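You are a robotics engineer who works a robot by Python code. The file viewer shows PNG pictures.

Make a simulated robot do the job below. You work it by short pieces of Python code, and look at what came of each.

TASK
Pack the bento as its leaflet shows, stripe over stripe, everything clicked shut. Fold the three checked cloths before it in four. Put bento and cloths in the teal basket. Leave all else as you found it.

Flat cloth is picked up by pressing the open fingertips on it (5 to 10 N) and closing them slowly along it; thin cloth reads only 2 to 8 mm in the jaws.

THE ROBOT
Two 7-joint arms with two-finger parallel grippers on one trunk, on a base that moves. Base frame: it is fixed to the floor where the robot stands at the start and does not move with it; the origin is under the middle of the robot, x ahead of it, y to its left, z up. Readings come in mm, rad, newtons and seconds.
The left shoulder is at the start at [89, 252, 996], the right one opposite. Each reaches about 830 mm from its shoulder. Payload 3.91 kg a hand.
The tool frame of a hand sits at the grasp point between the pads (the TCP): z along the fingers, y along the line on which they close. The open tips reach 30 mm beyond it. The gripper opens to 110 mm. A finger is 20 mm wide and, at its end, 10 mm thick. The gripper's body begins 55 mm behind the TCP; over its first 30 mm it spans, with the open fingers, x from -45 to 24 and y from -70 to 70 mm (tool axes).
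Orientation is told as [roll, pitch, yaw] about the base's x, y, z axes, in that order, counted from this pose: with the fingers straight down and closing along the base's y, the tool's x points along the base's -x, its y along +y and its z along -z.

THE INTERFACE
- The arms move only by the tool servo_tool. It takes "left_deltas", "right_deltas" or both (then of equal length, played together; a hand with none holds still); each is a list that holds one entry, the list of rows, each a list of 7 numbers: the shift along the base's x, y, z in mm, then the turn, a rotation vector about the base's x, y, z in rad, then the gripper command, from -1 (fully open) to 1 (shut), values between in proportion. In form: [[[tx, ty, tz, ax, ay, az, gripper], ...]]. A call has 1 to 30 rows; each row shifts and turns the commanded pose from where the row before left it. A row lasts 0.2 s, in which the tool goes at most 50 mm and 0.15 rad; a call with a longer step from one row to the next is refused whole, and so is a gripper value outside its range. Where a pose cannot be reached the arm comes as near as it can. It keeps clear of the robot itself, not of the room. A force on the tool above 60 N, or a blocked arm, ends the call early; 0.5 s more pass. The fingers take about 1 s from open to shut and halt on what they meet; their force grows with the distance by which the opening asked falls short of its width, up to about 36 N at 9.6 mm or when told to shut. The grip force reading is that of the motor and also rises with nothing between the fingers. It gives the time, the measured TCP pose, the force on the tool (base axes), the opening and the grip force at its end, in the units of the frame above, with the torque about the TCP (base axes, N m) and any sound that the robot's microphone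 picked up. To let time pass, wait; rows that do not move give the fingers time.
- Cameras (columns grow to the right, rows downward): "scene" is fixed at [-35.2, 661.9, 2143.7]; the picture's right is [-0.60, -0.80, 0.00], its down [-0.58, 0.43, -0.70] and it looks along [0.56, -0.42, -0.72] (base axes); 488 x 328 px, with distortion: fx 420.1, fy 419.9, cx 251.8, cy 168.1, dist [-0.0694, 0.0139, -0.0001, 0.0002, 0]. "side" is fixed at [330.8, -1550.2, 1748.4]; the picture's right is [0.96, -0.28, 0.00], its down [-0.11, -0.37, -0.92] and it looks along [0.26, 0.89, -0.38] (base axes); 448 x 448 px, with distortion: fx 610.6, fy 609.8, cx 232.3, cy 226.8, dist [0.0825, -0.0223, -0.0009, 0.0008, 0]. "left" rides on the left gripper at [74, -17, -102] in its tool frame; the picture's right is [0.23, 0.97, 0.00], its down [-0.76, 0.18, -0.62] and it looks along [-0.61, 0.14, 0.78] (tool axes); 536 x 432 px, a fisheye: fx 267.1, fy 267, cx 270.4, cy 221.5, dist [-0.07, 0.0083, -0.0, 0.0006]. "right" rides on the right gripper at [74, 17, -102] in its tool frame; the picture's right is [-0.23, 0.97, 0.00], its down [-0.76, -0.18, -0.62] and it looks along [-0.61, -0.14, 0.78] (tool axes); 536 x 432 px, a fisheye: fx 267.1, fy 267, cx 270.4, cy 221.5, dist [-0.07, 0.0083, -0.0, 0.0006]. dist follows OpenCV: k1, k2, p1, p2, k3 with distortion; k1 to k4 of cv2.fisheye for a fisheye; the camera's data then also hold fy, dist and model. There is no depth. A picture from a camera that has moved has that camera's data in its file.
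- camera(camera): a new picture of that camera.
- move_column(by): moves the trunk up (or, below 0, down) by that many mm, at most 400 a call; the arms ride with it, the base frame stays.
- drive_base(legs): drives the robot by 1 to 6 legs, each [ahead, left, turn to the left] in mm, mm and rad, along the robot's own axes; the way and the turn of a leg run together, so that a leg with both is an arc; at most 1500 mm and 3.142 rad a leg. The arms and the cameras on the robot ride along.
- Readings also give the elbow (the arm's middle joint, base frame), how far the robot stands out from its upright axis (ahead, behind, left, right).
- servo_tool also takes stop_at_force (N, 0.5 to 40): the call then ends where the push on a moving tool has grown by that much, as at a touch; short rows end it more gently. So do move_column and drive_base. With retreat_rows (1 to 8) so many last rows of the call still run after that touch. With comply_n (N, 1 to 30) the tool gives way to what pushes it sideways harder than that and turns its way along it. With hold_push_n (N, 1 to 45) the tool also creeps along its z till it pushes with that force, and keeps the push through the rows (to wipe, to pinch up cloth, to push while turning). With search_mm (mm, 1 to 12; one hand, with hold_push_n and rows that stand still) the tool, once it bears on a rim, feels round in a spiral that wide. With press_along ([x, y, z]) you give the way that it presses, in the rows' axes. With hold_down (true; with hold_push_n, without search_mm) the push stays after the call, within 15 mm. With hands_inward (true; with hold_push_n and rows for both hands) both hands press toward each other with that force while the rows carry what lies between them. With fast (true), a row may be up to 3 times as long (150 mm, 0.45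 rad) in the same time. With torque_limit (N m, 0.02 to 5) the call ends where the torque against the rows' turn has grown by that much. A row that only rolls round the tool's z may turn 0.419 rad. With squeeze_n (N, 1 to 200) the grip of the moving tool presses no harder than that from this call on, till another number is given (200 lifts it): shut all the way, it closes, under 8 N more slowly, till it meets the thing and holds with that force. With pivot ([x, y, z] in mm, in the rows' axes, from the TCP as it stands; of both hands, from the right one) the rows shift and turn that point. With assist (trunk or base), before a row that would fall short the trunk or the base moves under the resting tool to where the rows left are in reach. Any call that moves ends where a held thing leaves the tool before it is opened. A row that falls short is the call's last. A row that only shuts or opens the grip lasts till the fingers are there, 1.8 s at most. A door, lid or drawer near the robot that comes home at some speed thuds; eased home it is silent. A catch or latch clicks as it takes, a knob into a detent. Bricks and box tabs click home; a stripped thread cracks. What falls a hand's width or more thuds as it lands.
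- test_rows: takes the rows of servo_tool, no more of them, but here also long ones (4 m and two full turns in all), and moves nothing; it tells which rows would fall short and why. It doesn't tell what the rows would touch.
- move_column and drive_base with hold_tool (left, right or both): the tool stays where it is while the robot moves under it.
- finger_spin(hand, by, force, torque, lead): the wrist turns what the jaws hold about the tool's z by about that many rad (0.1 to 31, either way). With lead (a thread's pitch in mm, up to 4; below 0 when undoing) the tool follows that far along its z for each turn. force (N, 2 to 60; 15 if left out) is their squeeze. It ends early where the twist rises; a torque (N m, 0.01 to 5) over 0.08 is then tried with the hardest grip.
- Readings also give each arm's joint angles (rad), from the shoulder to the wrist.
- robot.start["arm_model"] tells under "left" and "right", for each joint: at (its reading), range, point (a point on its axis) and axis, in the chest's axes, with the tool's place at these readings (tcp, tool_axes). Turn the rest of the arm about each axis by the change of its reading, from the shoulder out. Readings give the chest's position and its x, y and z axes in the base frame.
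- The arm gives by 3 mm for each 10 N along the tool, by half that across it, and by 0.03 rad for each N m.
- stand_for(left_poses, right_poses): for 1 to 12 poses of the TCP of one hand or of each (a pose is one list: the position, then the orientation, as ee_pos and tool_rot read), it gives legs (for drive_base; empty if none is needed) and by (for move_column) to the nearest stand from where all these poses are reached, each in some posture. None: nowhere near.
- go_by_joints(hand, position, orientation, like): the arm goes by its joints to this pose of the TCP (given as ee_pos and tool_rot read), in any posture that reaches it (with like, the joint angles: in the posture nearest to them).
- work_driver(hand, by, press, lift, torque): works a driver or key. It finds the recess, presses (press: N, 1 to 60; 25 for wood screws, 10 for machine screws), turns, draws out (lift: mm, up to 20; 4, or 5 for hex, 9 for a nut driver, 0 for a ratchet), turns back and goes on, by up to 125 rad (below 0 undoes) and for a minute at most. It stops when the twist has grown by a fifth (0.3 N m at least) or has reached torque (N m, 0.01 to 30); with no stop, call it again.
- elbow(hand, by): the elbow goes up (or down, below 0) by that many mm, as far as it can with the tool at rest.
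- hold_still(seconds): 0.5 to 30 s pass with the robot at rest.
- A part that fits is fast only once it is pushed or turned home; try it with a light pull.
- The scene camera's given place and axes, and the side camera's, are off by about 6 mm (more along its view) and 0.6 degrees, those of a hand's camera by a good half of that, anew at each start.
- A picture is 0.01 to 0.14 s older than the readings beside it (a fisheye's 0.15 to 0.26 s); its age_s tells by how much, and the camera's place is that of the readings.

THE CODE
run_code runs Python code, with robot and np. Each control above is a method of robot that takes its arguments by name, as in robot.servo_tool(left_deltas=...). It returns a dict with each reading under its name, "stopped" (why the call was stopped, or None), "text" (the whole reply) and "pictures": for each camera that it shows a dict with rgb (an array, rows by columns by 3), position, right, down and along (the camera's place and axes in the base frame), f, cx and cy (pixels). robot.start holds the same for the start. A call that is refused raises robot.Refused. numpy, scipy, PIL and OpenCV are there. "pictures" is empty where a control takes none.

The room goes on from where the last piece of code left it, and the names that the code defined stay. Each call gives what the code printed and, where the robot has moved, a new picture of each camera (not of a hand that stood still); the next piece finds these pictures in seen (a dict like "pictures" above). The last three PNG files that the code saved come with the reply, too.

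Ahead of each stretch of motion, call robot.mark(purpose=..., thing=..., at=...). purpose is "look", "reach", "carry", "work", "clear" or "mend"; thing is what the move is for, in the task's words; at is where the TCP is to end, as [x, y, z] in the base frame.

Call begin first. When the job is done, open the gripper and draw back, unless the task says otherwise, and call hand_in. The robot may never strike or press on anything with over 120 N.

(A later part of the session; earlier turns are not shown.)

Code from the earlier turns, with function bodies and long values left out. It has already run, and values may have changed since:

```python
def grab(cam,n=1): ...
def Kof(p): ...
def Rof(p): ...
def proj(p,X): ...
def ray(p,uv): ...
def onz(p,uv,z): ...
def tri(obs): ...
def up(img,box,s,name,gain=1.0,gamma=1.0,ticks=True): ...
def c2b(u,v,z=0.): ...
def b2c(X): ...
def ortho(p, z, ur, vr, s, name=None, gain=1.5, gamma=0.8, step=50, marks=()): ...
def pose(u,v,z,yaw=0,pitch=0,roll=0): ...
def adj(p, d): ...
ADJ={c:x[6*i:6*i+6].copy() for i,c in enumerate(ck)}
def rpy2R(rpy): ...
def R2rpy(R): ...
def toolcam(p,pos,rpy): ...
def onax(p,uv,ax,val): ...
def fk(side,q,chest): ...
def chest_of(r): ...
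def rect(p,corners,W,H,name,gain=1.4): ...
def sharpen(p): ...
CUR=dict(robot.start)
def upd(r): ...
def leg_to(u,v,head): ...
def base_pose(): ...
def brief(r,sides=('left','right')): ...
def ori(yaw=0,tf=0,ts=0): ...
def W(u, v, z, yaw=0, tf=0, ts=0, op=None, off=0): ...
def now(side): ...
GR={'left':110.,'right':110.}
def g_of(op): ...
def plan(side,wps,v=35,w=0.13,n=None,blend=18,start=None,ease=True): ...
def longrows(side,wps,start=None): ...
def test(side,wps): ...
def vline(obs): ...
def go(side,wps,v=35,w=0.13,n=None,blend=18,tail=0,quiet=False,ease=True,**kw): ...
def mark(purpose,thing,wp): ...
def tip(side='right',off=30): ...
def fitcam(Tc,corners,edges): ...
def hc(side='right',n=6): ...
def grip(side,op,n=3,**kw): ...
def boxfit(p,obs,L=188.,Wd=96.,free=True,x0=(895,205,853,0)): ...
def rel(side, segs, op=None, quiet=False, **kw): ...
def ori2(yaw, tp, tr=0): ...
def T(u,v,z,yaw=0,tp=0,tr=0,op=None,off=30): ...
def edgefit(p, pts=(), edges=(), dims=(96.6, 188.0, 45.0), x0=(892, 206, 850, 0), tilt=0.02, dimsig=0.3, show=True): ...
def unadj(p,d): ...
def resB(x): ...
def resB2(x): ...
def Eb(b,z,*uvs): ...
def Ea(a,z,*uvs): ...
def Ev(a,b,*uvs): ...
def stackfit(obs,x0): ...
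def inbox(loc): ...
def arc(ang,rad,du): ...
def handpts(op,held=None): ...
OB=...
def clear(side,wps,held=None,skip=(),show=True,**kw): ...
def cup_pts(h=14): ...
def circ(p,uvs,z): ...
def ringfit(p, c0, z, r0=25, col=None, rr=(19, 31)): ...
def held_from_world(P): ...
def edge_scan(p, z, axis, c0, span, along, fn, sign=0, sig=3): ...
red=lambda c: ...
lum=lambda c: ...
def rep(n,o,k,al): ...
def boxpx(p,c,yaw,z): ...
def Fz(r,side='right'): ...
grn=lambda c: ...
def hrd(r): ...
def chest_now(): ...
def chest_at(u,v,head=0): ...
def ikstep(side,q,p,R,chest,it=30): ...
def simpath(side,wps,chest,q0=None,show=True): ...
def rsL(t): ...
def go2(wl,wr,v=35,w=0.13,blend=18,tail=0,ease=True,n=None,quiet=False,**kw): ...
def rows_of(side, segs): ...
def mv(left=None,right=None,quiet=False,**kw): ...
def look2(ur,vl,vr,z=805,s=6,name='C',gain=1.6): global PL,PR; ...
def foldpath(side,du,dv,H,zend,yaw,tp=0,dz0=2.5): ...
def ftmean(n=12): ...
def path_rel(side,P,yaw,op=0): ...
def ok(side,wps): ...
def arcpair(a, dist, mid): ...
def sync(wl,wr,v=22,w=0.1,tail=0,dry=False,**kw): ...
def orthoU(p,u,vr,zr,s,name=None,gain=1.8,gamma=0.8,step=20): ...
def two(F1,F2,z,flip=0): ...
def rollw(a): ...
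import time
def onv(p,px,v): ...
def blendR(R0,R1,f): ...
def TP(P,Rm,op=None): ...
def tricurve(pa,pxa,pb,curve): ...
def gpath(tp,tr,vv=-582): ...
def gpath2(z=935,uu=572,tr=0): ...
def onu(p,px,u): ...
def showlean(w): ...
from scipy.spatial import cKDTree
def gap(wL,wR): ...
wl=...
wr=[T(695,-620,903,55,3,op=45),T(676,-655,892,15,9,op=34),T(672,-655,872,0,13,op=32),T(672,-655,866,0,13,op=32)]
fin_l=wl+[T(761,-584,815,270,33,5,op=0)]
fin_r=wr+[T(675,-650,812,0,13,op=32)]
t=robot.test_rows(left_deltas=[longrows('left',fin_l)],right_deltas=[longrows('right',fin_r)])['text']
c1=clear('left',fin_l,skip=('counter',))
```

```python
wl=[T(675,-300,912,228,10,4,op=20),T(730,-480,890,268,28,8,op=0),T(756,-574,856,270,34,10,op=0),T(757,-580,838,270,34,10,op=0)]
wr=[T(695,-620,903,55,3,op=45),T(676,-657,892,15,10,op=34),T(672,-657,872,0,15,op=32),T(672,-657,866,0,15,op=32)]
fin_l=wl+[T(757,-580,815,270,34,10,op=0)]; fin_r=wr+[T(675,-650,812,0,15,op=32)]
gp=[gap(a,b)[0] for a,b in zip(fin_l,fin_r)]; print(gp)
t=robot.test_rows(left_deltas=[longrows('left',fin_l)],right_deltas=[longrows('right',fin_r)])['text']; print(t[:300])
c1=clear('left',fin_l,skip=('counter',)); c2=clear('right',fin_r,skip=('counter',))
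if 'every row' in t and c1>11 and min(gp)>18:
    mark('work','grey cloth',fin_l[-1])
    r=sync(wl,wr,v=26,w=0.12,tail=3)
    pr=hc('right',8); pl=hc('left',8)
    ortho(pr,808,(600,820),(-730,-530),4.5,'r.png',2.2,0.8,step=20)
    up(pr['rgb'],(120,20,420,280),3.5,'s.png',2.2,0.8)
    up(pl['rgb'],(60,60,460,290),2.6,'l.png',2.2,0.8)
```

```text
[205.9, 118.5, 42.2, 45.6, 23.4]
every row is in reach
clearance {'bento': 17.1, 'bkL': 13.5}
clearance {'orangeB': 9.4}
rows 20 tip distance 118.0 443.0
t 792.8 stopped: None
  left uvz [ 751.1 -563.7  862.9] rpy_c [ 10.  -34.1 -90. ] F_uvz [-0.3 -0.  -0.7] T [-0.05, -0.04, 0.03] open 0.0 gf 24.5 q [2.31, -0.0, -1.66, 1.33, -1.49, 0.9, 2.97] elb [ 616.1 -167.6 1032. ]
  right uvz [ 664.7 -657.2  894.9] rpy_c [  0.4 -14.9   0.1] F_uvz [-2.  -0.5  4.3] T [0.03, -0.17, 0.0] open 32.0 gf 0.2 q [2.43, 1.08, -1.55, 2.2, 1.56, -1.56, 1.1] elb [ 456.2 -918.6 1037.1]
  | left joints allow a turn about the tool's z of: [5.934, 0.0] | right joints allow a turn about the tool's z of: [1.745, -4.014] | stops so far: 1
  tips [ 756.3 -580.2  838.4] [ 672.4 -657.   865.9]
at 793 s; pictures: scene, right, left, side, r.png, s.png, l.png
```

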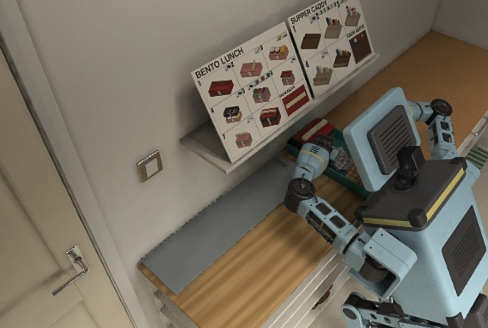

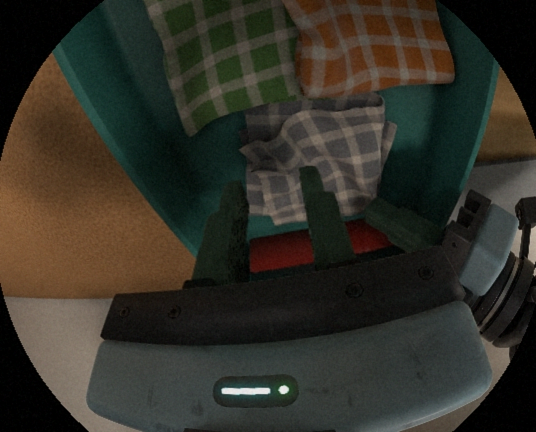

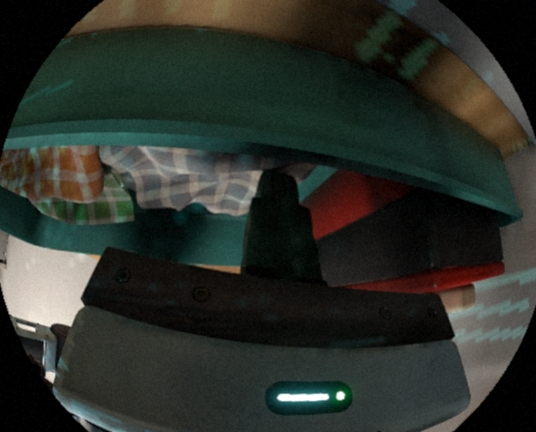

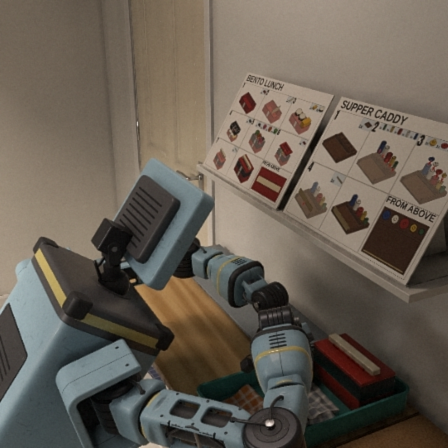

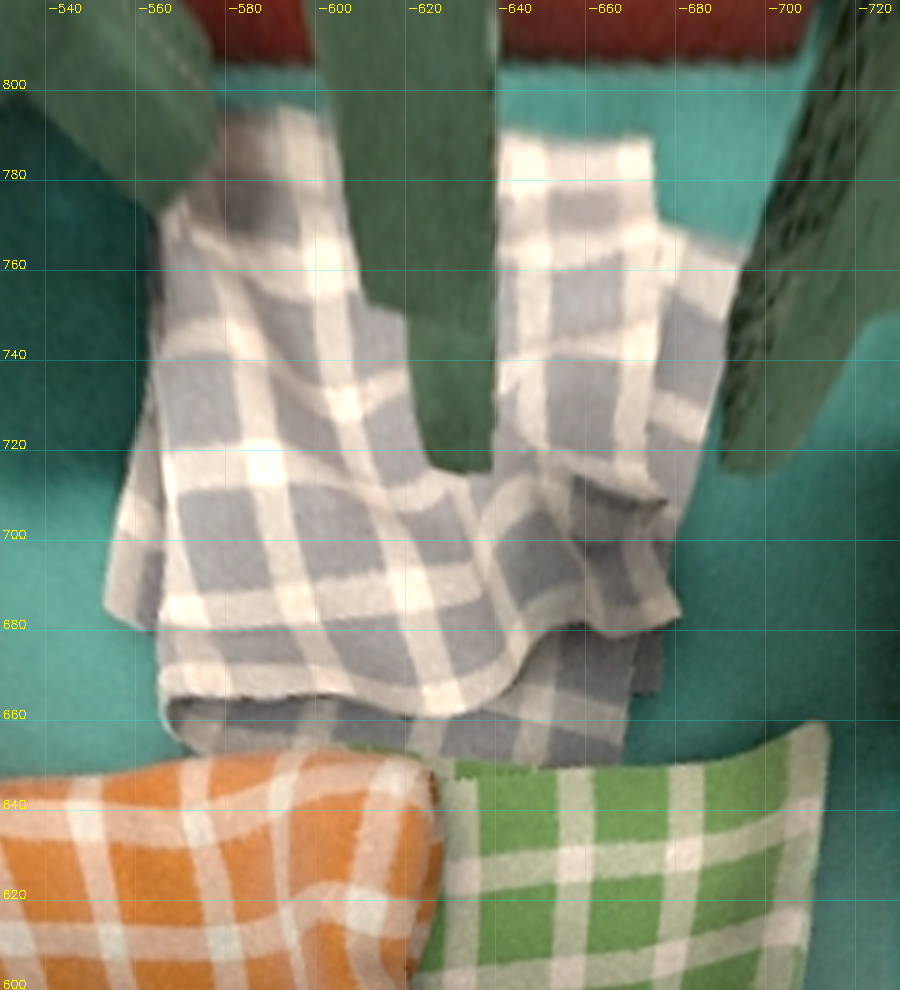

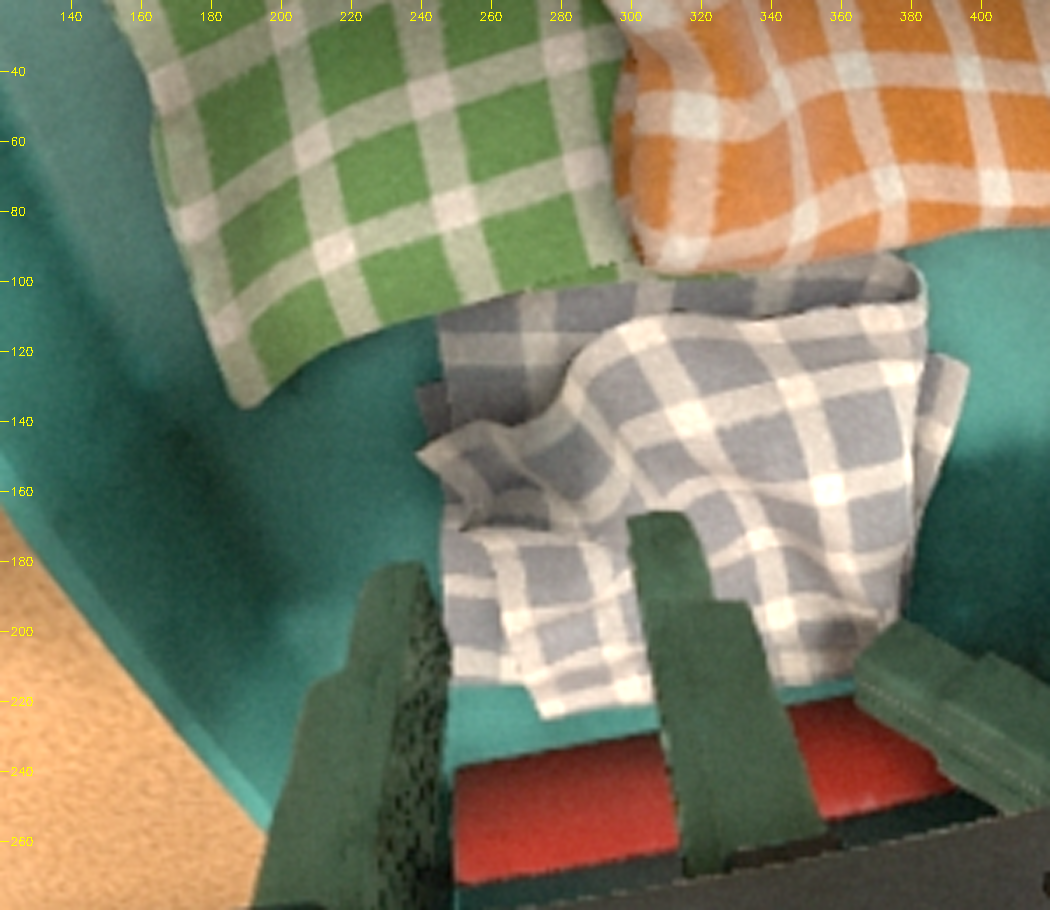

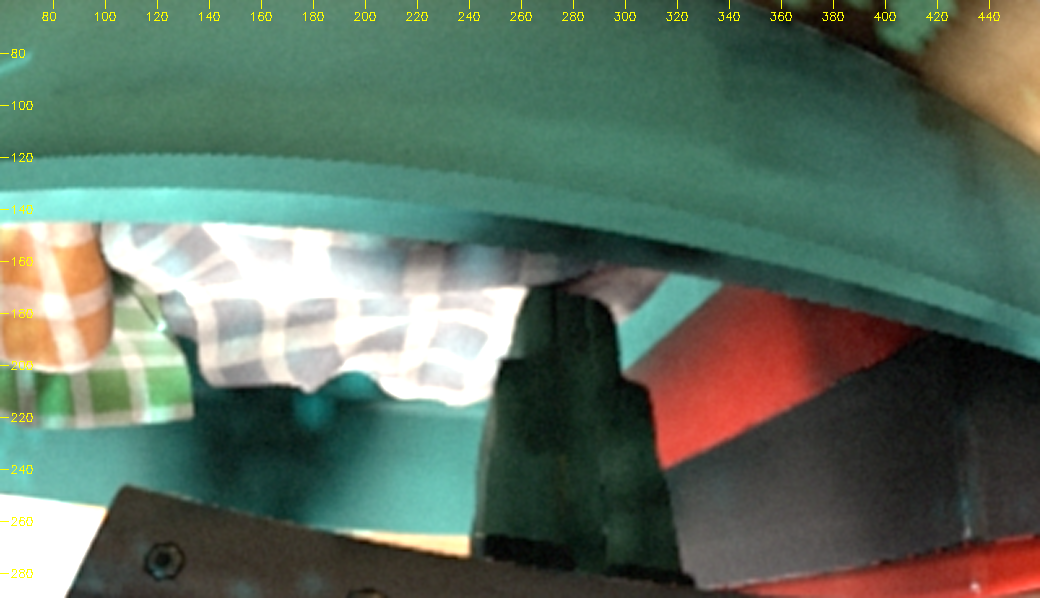

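```python
r=mv(left=[(1,0,-27,6,None)],stop_at_force=4)
r=mv(left=[(0,0,-0.8,1,None)],right=[(0,0,0,1,None)],quiet=True)
print('left F',b2c(r['left_force']),tip('left'))
wp=[T(678,-657,840,0,15,op=34),T(679,-657,813,0,15,op=34)]
if ok('right',wp):
    mark('reach','grey cloth corner',wp[-1])
    r=go('right',wp,v=12,blend=6,tail=1,stop_at_force=5)
    if not r['stopped']:
        r=mv(right=[(0,4,0,4,0),(0,0,0,2,None)])
    pr=hc('right',6); up(pr['rgb'],(120,20,420,280),3.5,'s.png',2.2,0.8)
```

```text
t 794.6 stopped in row 6 (left hand): the force on the tool changed by as much as was asked; the commanded pose now lies on the row's line, as far along as the tool got []
   left tip [ 757.3 -580.5  818.2] F [ 0.2 -0.   1.7] T [-0.02, 0.0, 0.0] open 0.0 gf 24.6
left F [-0.3 -0.5  2.6] [ 757.7 -580.1  818. ]
t 798.2 stopped: None
  right uvz [ 670.9 -656.8  842. ] rpy_c [ -0.  -15.2   0.2] F_uvz [-0.1  0.3  0.3] T [-0.03, -0.01, -0.01] open 32.0 gf 0.1 q [2.31, 1.09, -1.6, 2.21, 1.42, -1.48, 1.12] elb [ 459.1 -919.3 1015. ]
  | right joints allow a turn about the tool's z of: [1.92, -4.014] | stops so far: 1
t 799.5 None []
   right tip [ 678.7 -652.1  813.1] F [-0.2  0.   0.1] T [0.0, -0.03, 0.0] open 0.0 gf 6.5
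at 800 s; pictures: scene, right, left, side, s.png
```

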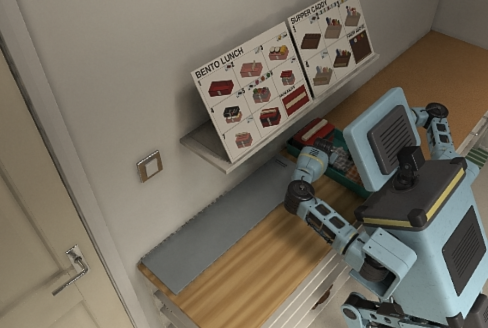

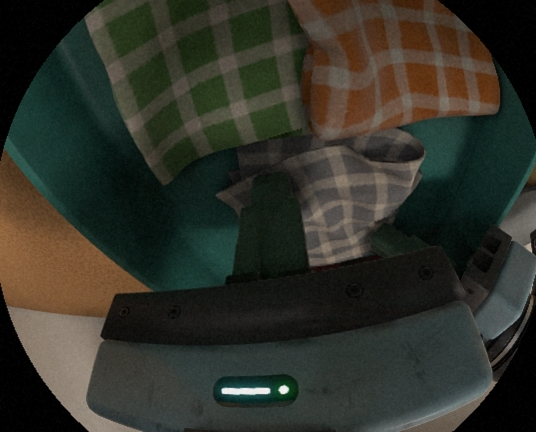

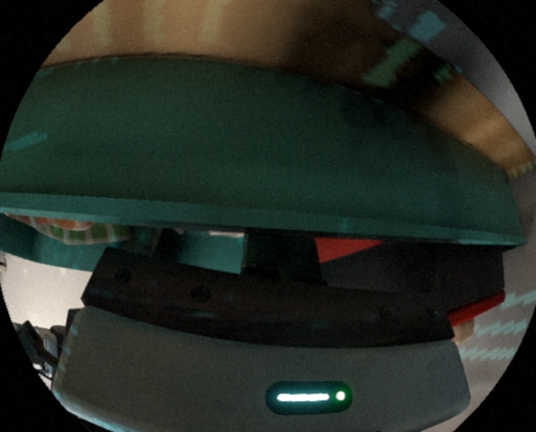

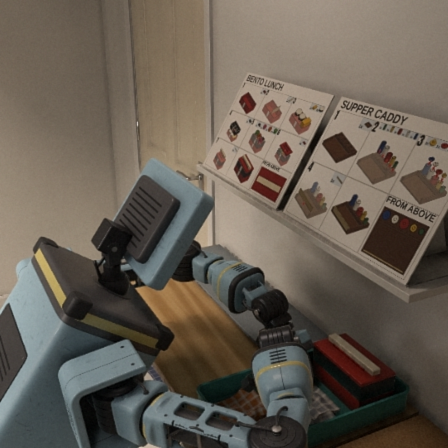

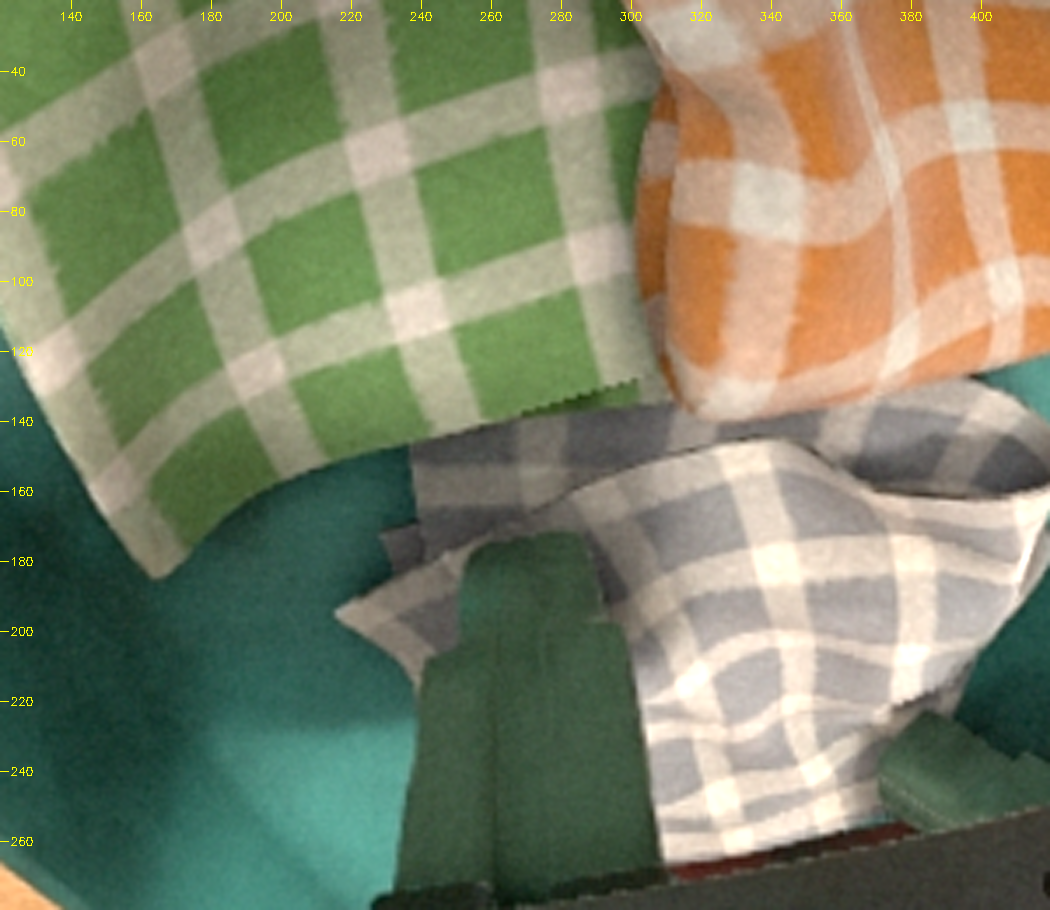

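```python
pr=hc('right',14)
for n,px in dict(L1=(216,195),L1b=(239,213),L1c=(253,177),L3=(228.5,173),L3b=(232,185),L2a=(237,148),L2b=(241,179)).items():
    print(n,[b2c(onz(pr,px,z))[0] for z in (806,812,820)])
up(pr['rgb'],(195,130,315,240),9,'s.png',2.6,0.8)
ps=adj(grab('side',14),ADJ['D']); up(ps['rgb'],(285,375,355,435),13,'l.png',2.2,0.8)
print(proj(ps,c2b(685,-690,807)))
```

```text
L1 [array([ 683.5, -688.8,  806. ]), array([ 677.4, -686. ,  812. ]), array([ 669.3, -682.3,  820. ])]
L1b [array([ 705.2, -680.4,  806. ]), array([ 698., -678.,  812.]), array([ 688.3, -674.9,  820. ])]
L1c [array([ 675.1, -662.5,  806. ]), array([ 669.5, -661.1,  812. ]), array([ 662. , -659.2,  820. ])]
L3 [array([ 667.9, -675.2,  806. ]), array([ 662.7, -673.1,  812. ]), array([ 655.6, -670.3,  820. ])]
L3b [array([ 678. , -676.3,  806. ]), array([ 672.2, -674.2,  812. ]), array([ 664.5, -671.3,  820. ])]
L2a [array([ 651.8, -665.1,  806. ]), array([ 647.4, -663.5,  812. ]), array([ 641.5, -661.5,  820. ])]
L2b [array([ 674.7, -669.7,  806. ]), array([ 669.1, -667.9,  812. ]), array([ 661.6, -665.5,  820. ])]
[[307.6 428.8]]
at 800 s; pictures: s.png, l.png
```

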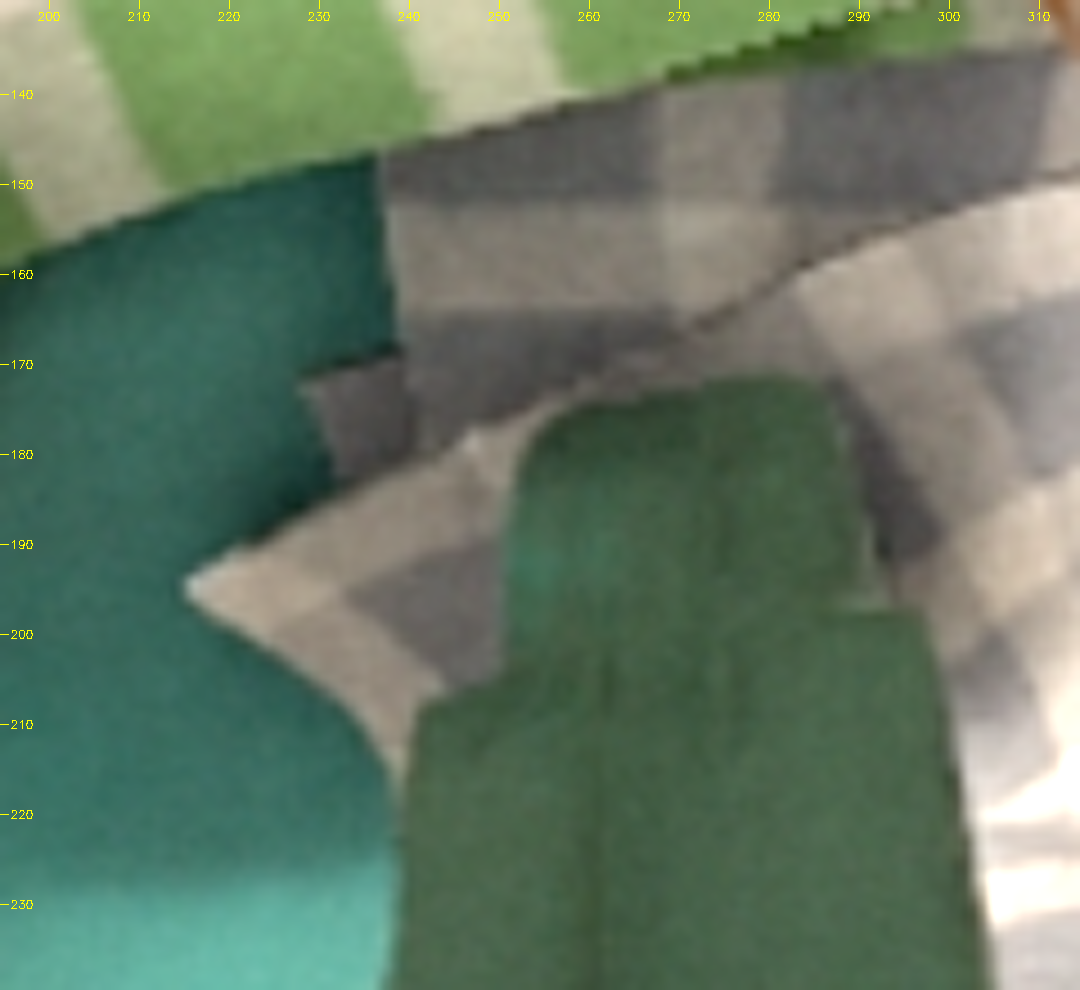

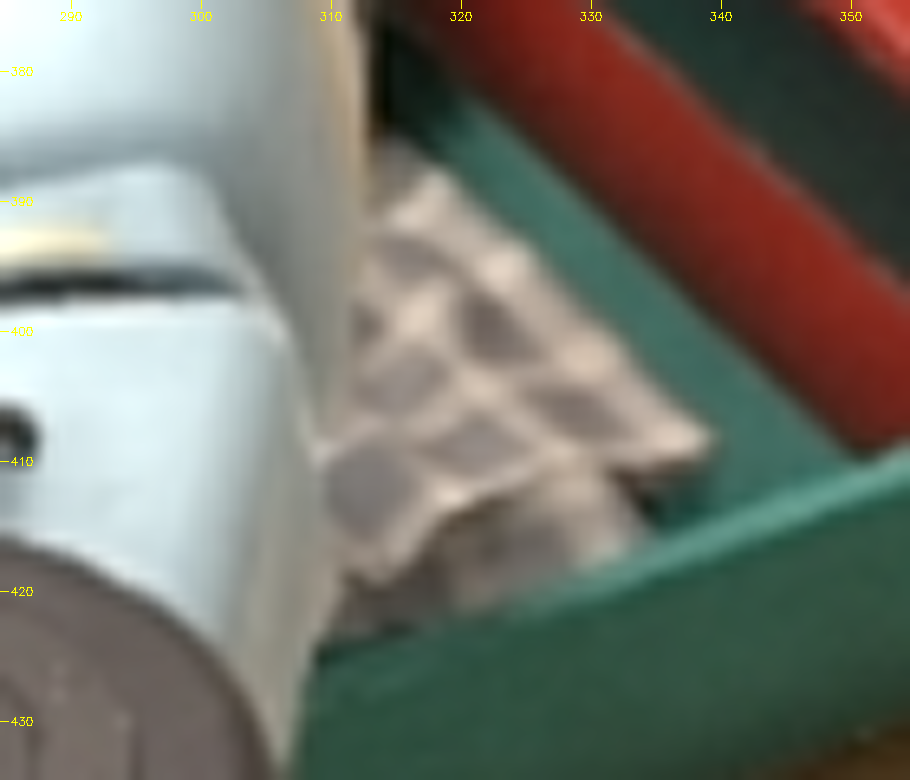

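```python
wp=[T(680,-654,822,0,12,-3,op=6),T(681,-671,826,0,12,-6,op=42),T(681,-671,815,0,12,-6,op=42)]
print(showlean(wp[-1]),gap((*now('left'),0),T(681,-671,811,0,12,-6,op=42))[0],gap((*now('left'),0),T(681,-650,809,0,12,-6,op=0))[0])
if ok('right',wp):
    mark('mend','grey cloth corner',wp[-1])
    r=go('right',wp,v=9,blend=4)
    r=mv(right=[(0,0,-7,3,None)],stop_at_force=2.5)
    pr=hc('right',10); up(pr['rgb'],(180,100,360,260),6,'s.png',2.6,0.8)
    print(b2c(r['left_force']))
```

```text
[-20.7  10.5  97.3] 39.7 22.9
t 801.1 stopped: None
  right uvz [ 674.9 -668.6  844.1] rpy_c [ -6.  -11.9  -0.3] F_uvz [0.  0.  0.5] T [0.01, 0.01, 0.01] open 42.1 gf 0.1 q [2.36, 1.03, -1.65, 2.15, 1.44, -1.58, 1.12] elb [ 472.1 -909.4 1024.1]
  | right joints allow a turn about the tool's z of: [1.92, -4.014] | stops so far: 1
t 802.4 stopped in row 3 (right hand): the force on the tool changed by as much as was asked; the commanded pose now lies on the row's line, as far along as the tool got []
   right tip [ 680.8 -671.5  810.8] F [0.1 0.1 1.4] T [0.02, -0.02, 0.0] open 41.9 gf 0.1
[ 0.2 -0.   1.3]
at 802 s; pictures: scene, right, side, s.png
```

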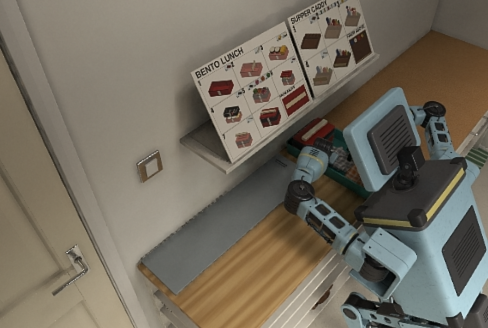

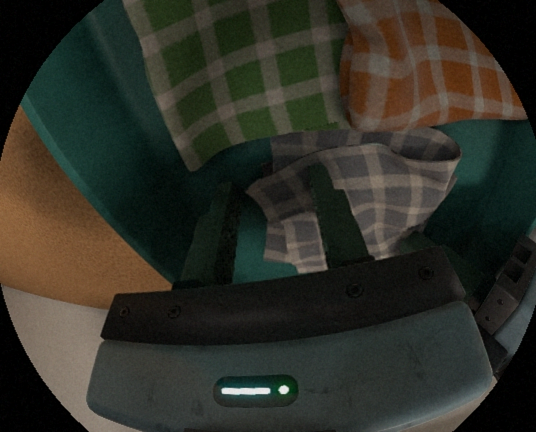

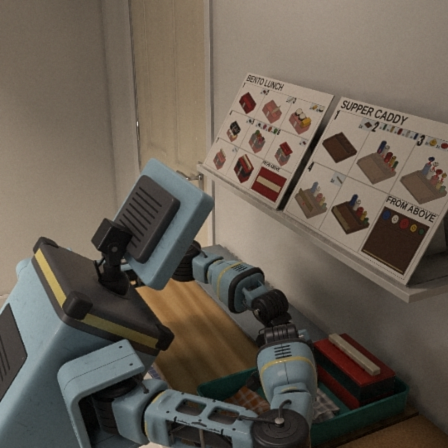

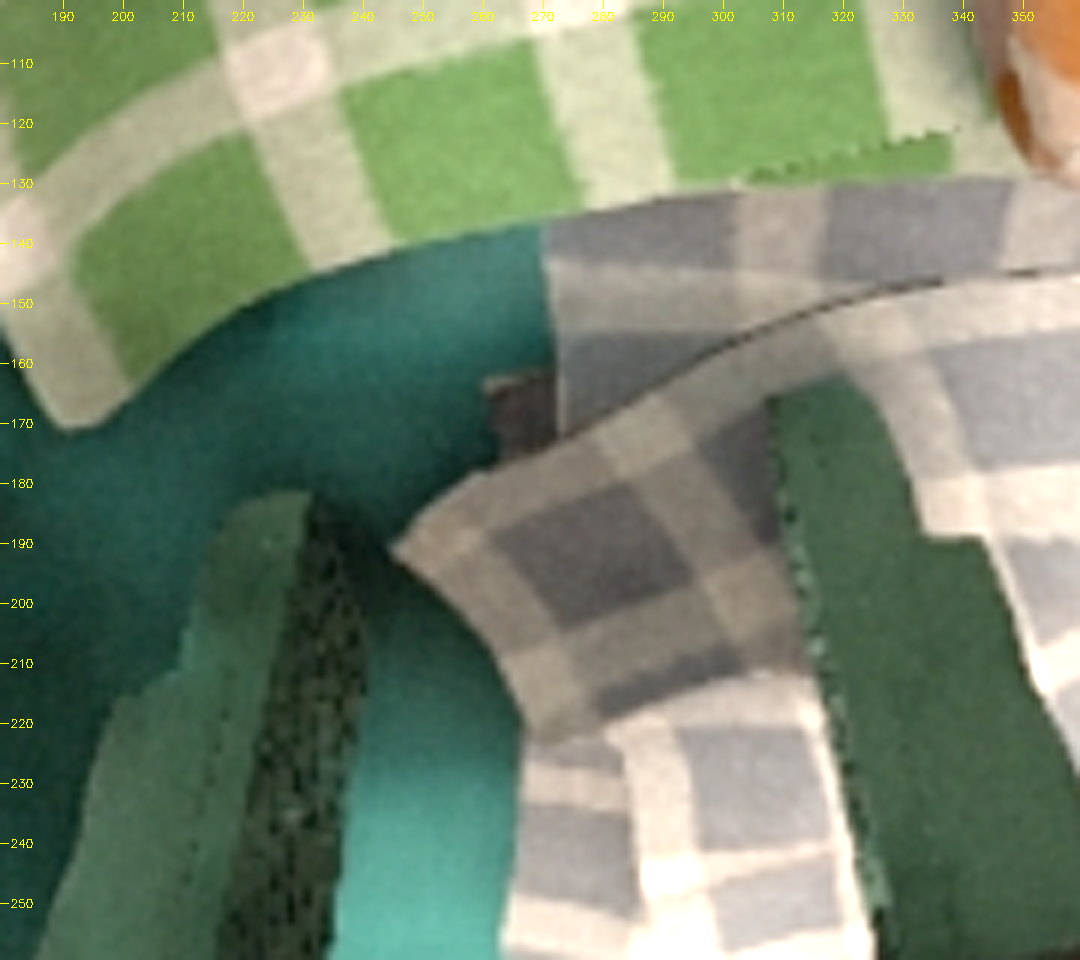

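```python
r=mv(right=[(0,0,-0.5,1,None),(0,20.5,-2.2,7,0),(0,0,0,2,None)])
if CUR['right_opening']>1:
    r=mv(right=[(0,0,16,3,None),(0,0,0,2,None)])
pr=hc('right',10); up(pr['rgb'],(160,90,440,280),3.8,'s.png',2.6,0.8)
ps=adj(grab('side',10),ADJ['D']); up(ps['rgb'],(285,375,355,435),13,'l.png',2.2,0.8)
```

```text
t 804.4 None []
   right tip [ 680.3 -650.5  809.2] F [-0.3 -0.8  2.4] T [-0.01, -0.04, -0.01] open 2.6 gf 36.3
t 805.5 None []
   right tip [ 680.9 -650.1  823.8] F [-0.2 -0.1 -0.1] T [0.0, -0.03, 0.0] open 2.6 gf 35.6
at 806 s; pictures: scene, right, side, s.png, l.png
```

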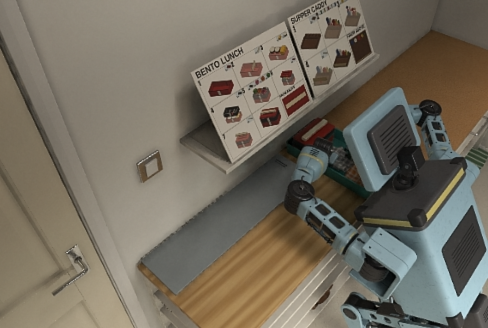

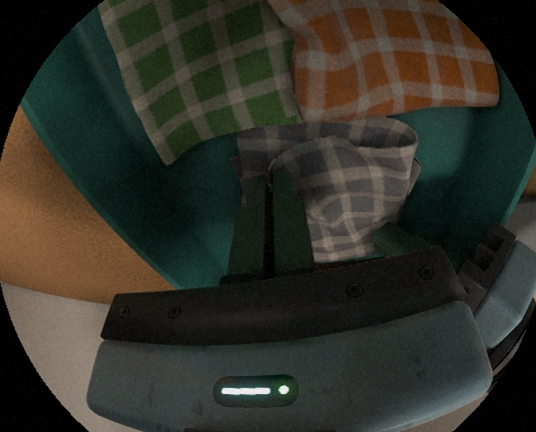

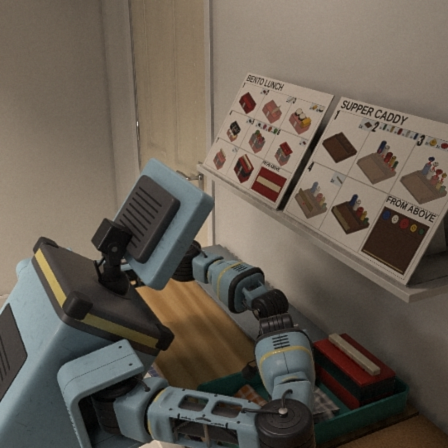

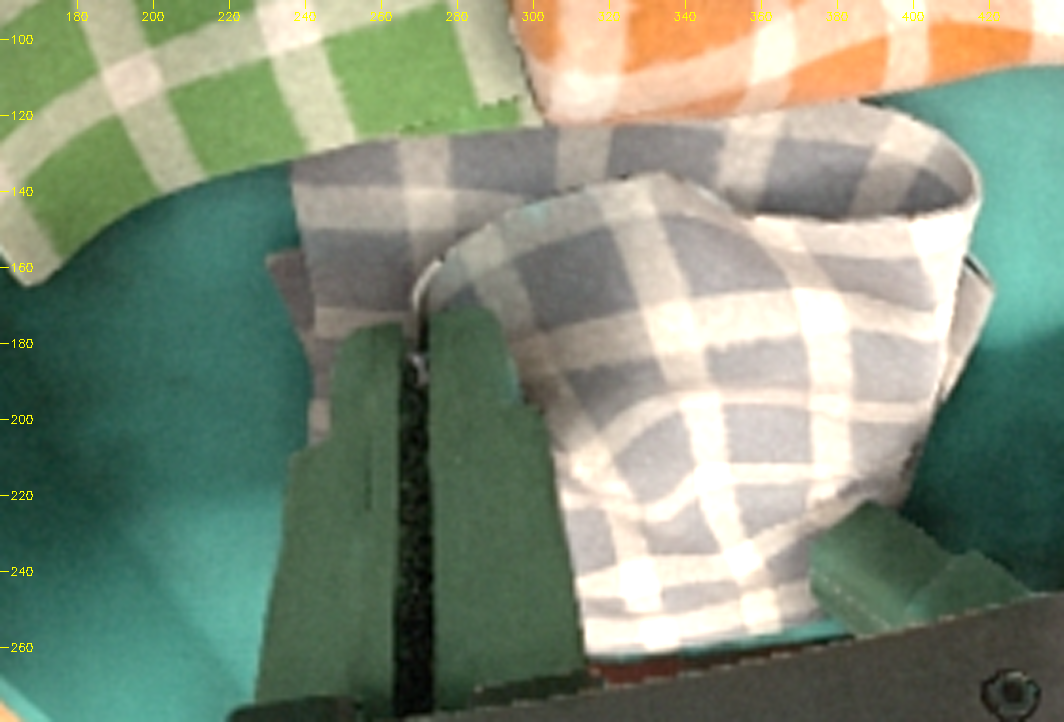

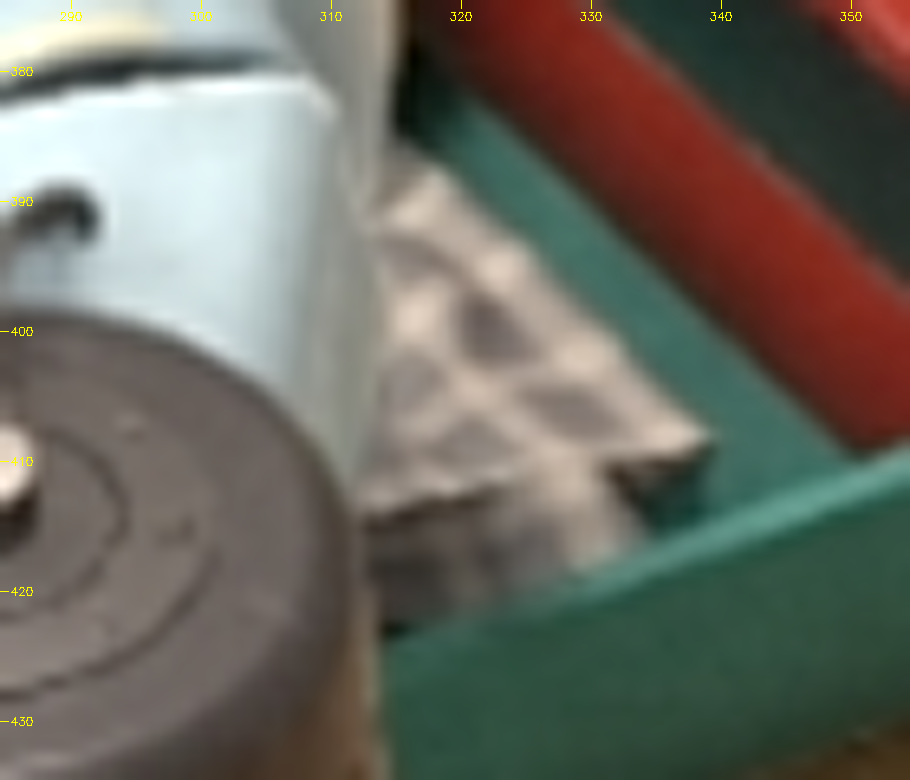

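```python
wp=[T(668,-638,838,-8,12,0),T(654,-616,843,-20,12,4),T(660,-630,834,-17,10,2),T(664,-637,815,-15,8,0)]
wp=[(a,b,0) for a,b,_ in wp]
gp=[gap((*now('left'),0),w)[0] for w in wp]; print(gp)
c=clear('right',wp,skip=('counter',))
if ok('right',wp) and min(gp)>12:
    mark('work','grey cloth',wp[-1])
    r=go('right',wp[:2],v=7,w=0.07,blend=4,tail=2)
    pr=hc('right',8); up(pr['rgb'],(160,90,440,280),3.8,'s.png',2.6,0.8)
    ps=adj(grab('side',10),ADJ['D']); up(ps['rgb'],(285,375,355,435),13,'l.png',2.2,0.8)
    print(b2c(r['left_force']))
```

```text
[30.8, 25.7, 28.1, 20.0]
clearance {'orangeB': -2.3}
t 807.8 stopped: None
  right uvz [ 647.4 -616.2  872.5] rpy_c [  4.1 -12.  -19.9] F_uvz [ 0.2 -0.2  0.6] T [0.01, 0.02, 0.04] open 2.6 gf 36.3 q [2.38, 0.98, -1.57, 2.25, 1.54, -1.56, 1.6] elb [ 485.7 -899.2 1035. ]
  | right joints allow a turn about the tool's z of: [1.396, -4.538] | stops so far: 1
[-0.1  0.2  1.3]
at 808 s; pictures: scene, right, side, s.png, l.png
```

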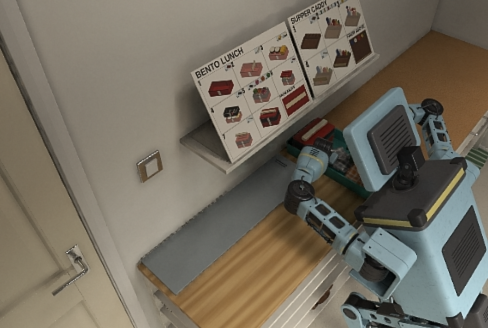

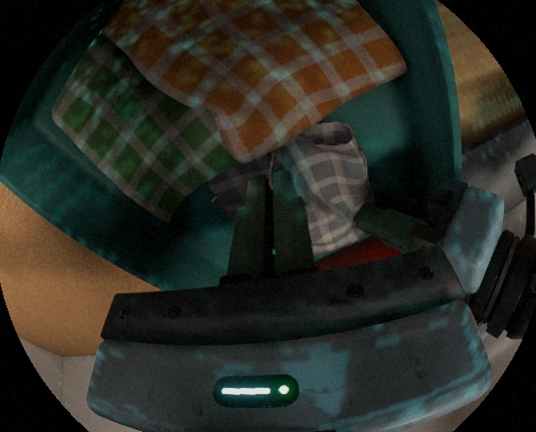

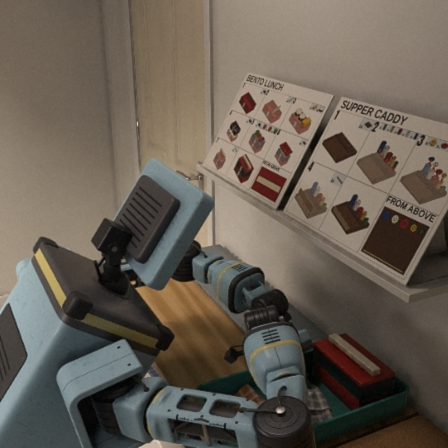

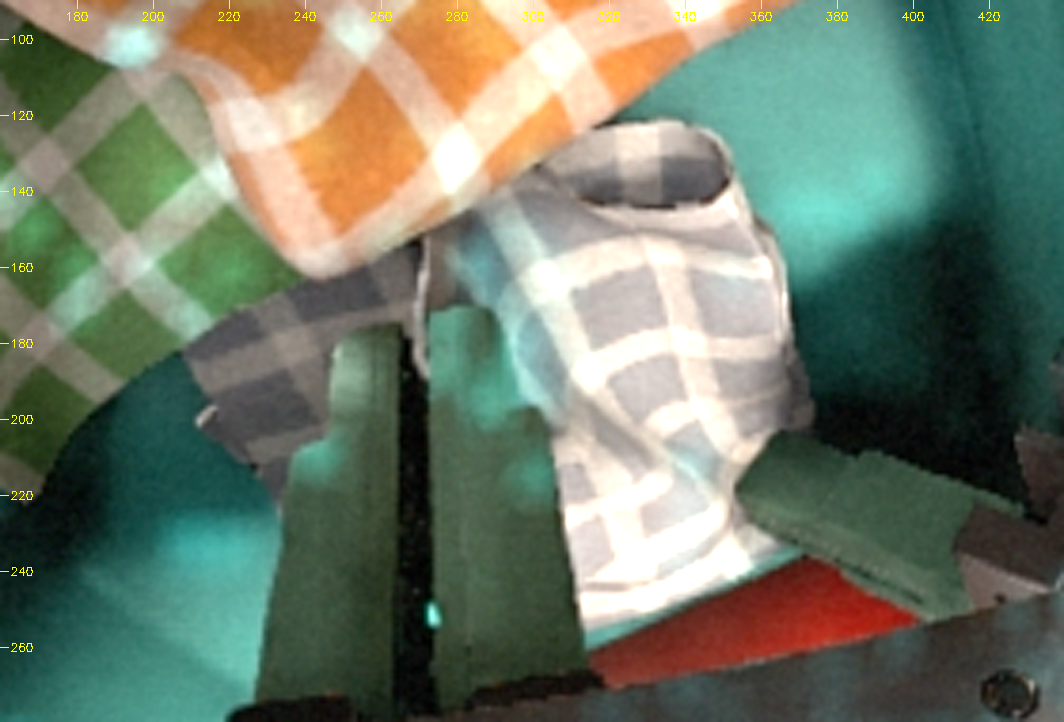

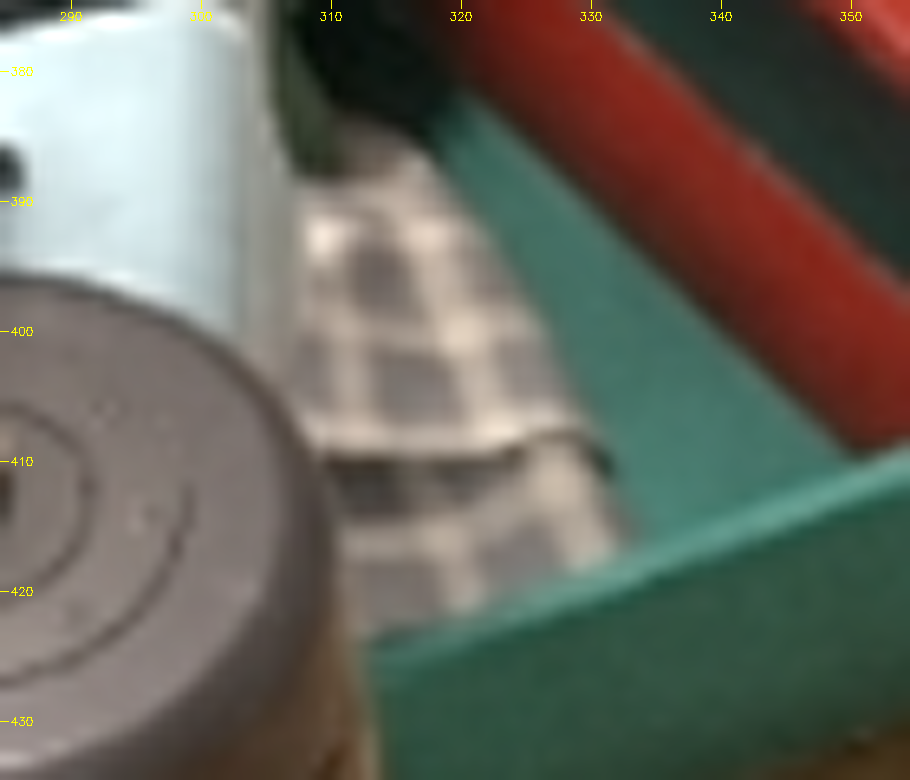

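```python
wp=[T(660,-629,836,-17,10,3,op=0),T(664,-636,813,-15,7,2,op=0)]
gp=[gap((*now('left'),0),w)[0] for w in wp]; print(gp)
if ok('right',wp) and min(gp)>12:
    r=go('right',wp,v=7,w=0.07,blend=4,tail=1)
    mark('clear','grey cloth',T(690,-660,875,0))
    r=mv(right=[(-5,-20,0,4,40),(0,0,0,1,None)])
    wp=[T(660,-659,838,-15,7,2,op=42),T(680,-672,872,-5,12,2,op=42)]
    r=go('right',wp,v=14,blend=6,tail=3)
    pr=hc('right',10); up(pr['rgb'],(160,40,440,260),3.8,'s.png',2.4,0.8)
    ortho(pr,808,(600,820),(-730,-530),4.5,'r.png',2.2,0.8,step=20)
    ps=adj(grab('side',10),ADJ['D']); up(ps['rgb'],(270,375,355,440),12,'l.png',2.0,0.8)
```

```text
[29.6, 20.9]
t 809.9 stopped: None
  right uvz [ 660.4 -636.5  842.6] rpy_c [  1.7  -7.1 -15. ] F_uvz [ 0.1 -0.3  0.7] T [0.04, 0.02, 0.02] open 2.6 gf 35.8 q [2.32, 1.0, -1.59, 2.15, 1.55, -1.55, 1.4] elb [ 481.8 -903.4 1019. ]
  | right joints allow a turn about the tool's z of: [1.571, -4.363] | stops so far: 1
t 811.2 None []
   right tip [ 659.1 -655.9  812.7] F [ 0.1 -0.   0.5] T [0.02, 0.03, 0.0] open 39.5 gf 0.1
t 813.2 stopped: None
  right uvz [ 674.4 -672.6  901.3] rpy_c [  2.2 -11.9  -4.9] F_uvz [0. 0. 0.] T [0.0, 0.0, -0.01] open 42.6 gf 0.0 q [2.41, 1.09, -1.52, 2.12, 1.61, -1.59, 1.1] elb [ 453.5 -921.2 1034.9]
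  | right joints allow a turn about the tool's z of: [1.92, -4.014] | stops so far: 1
at 813 s; pictures: scene, right, side, s.png, r.png, l.png
```

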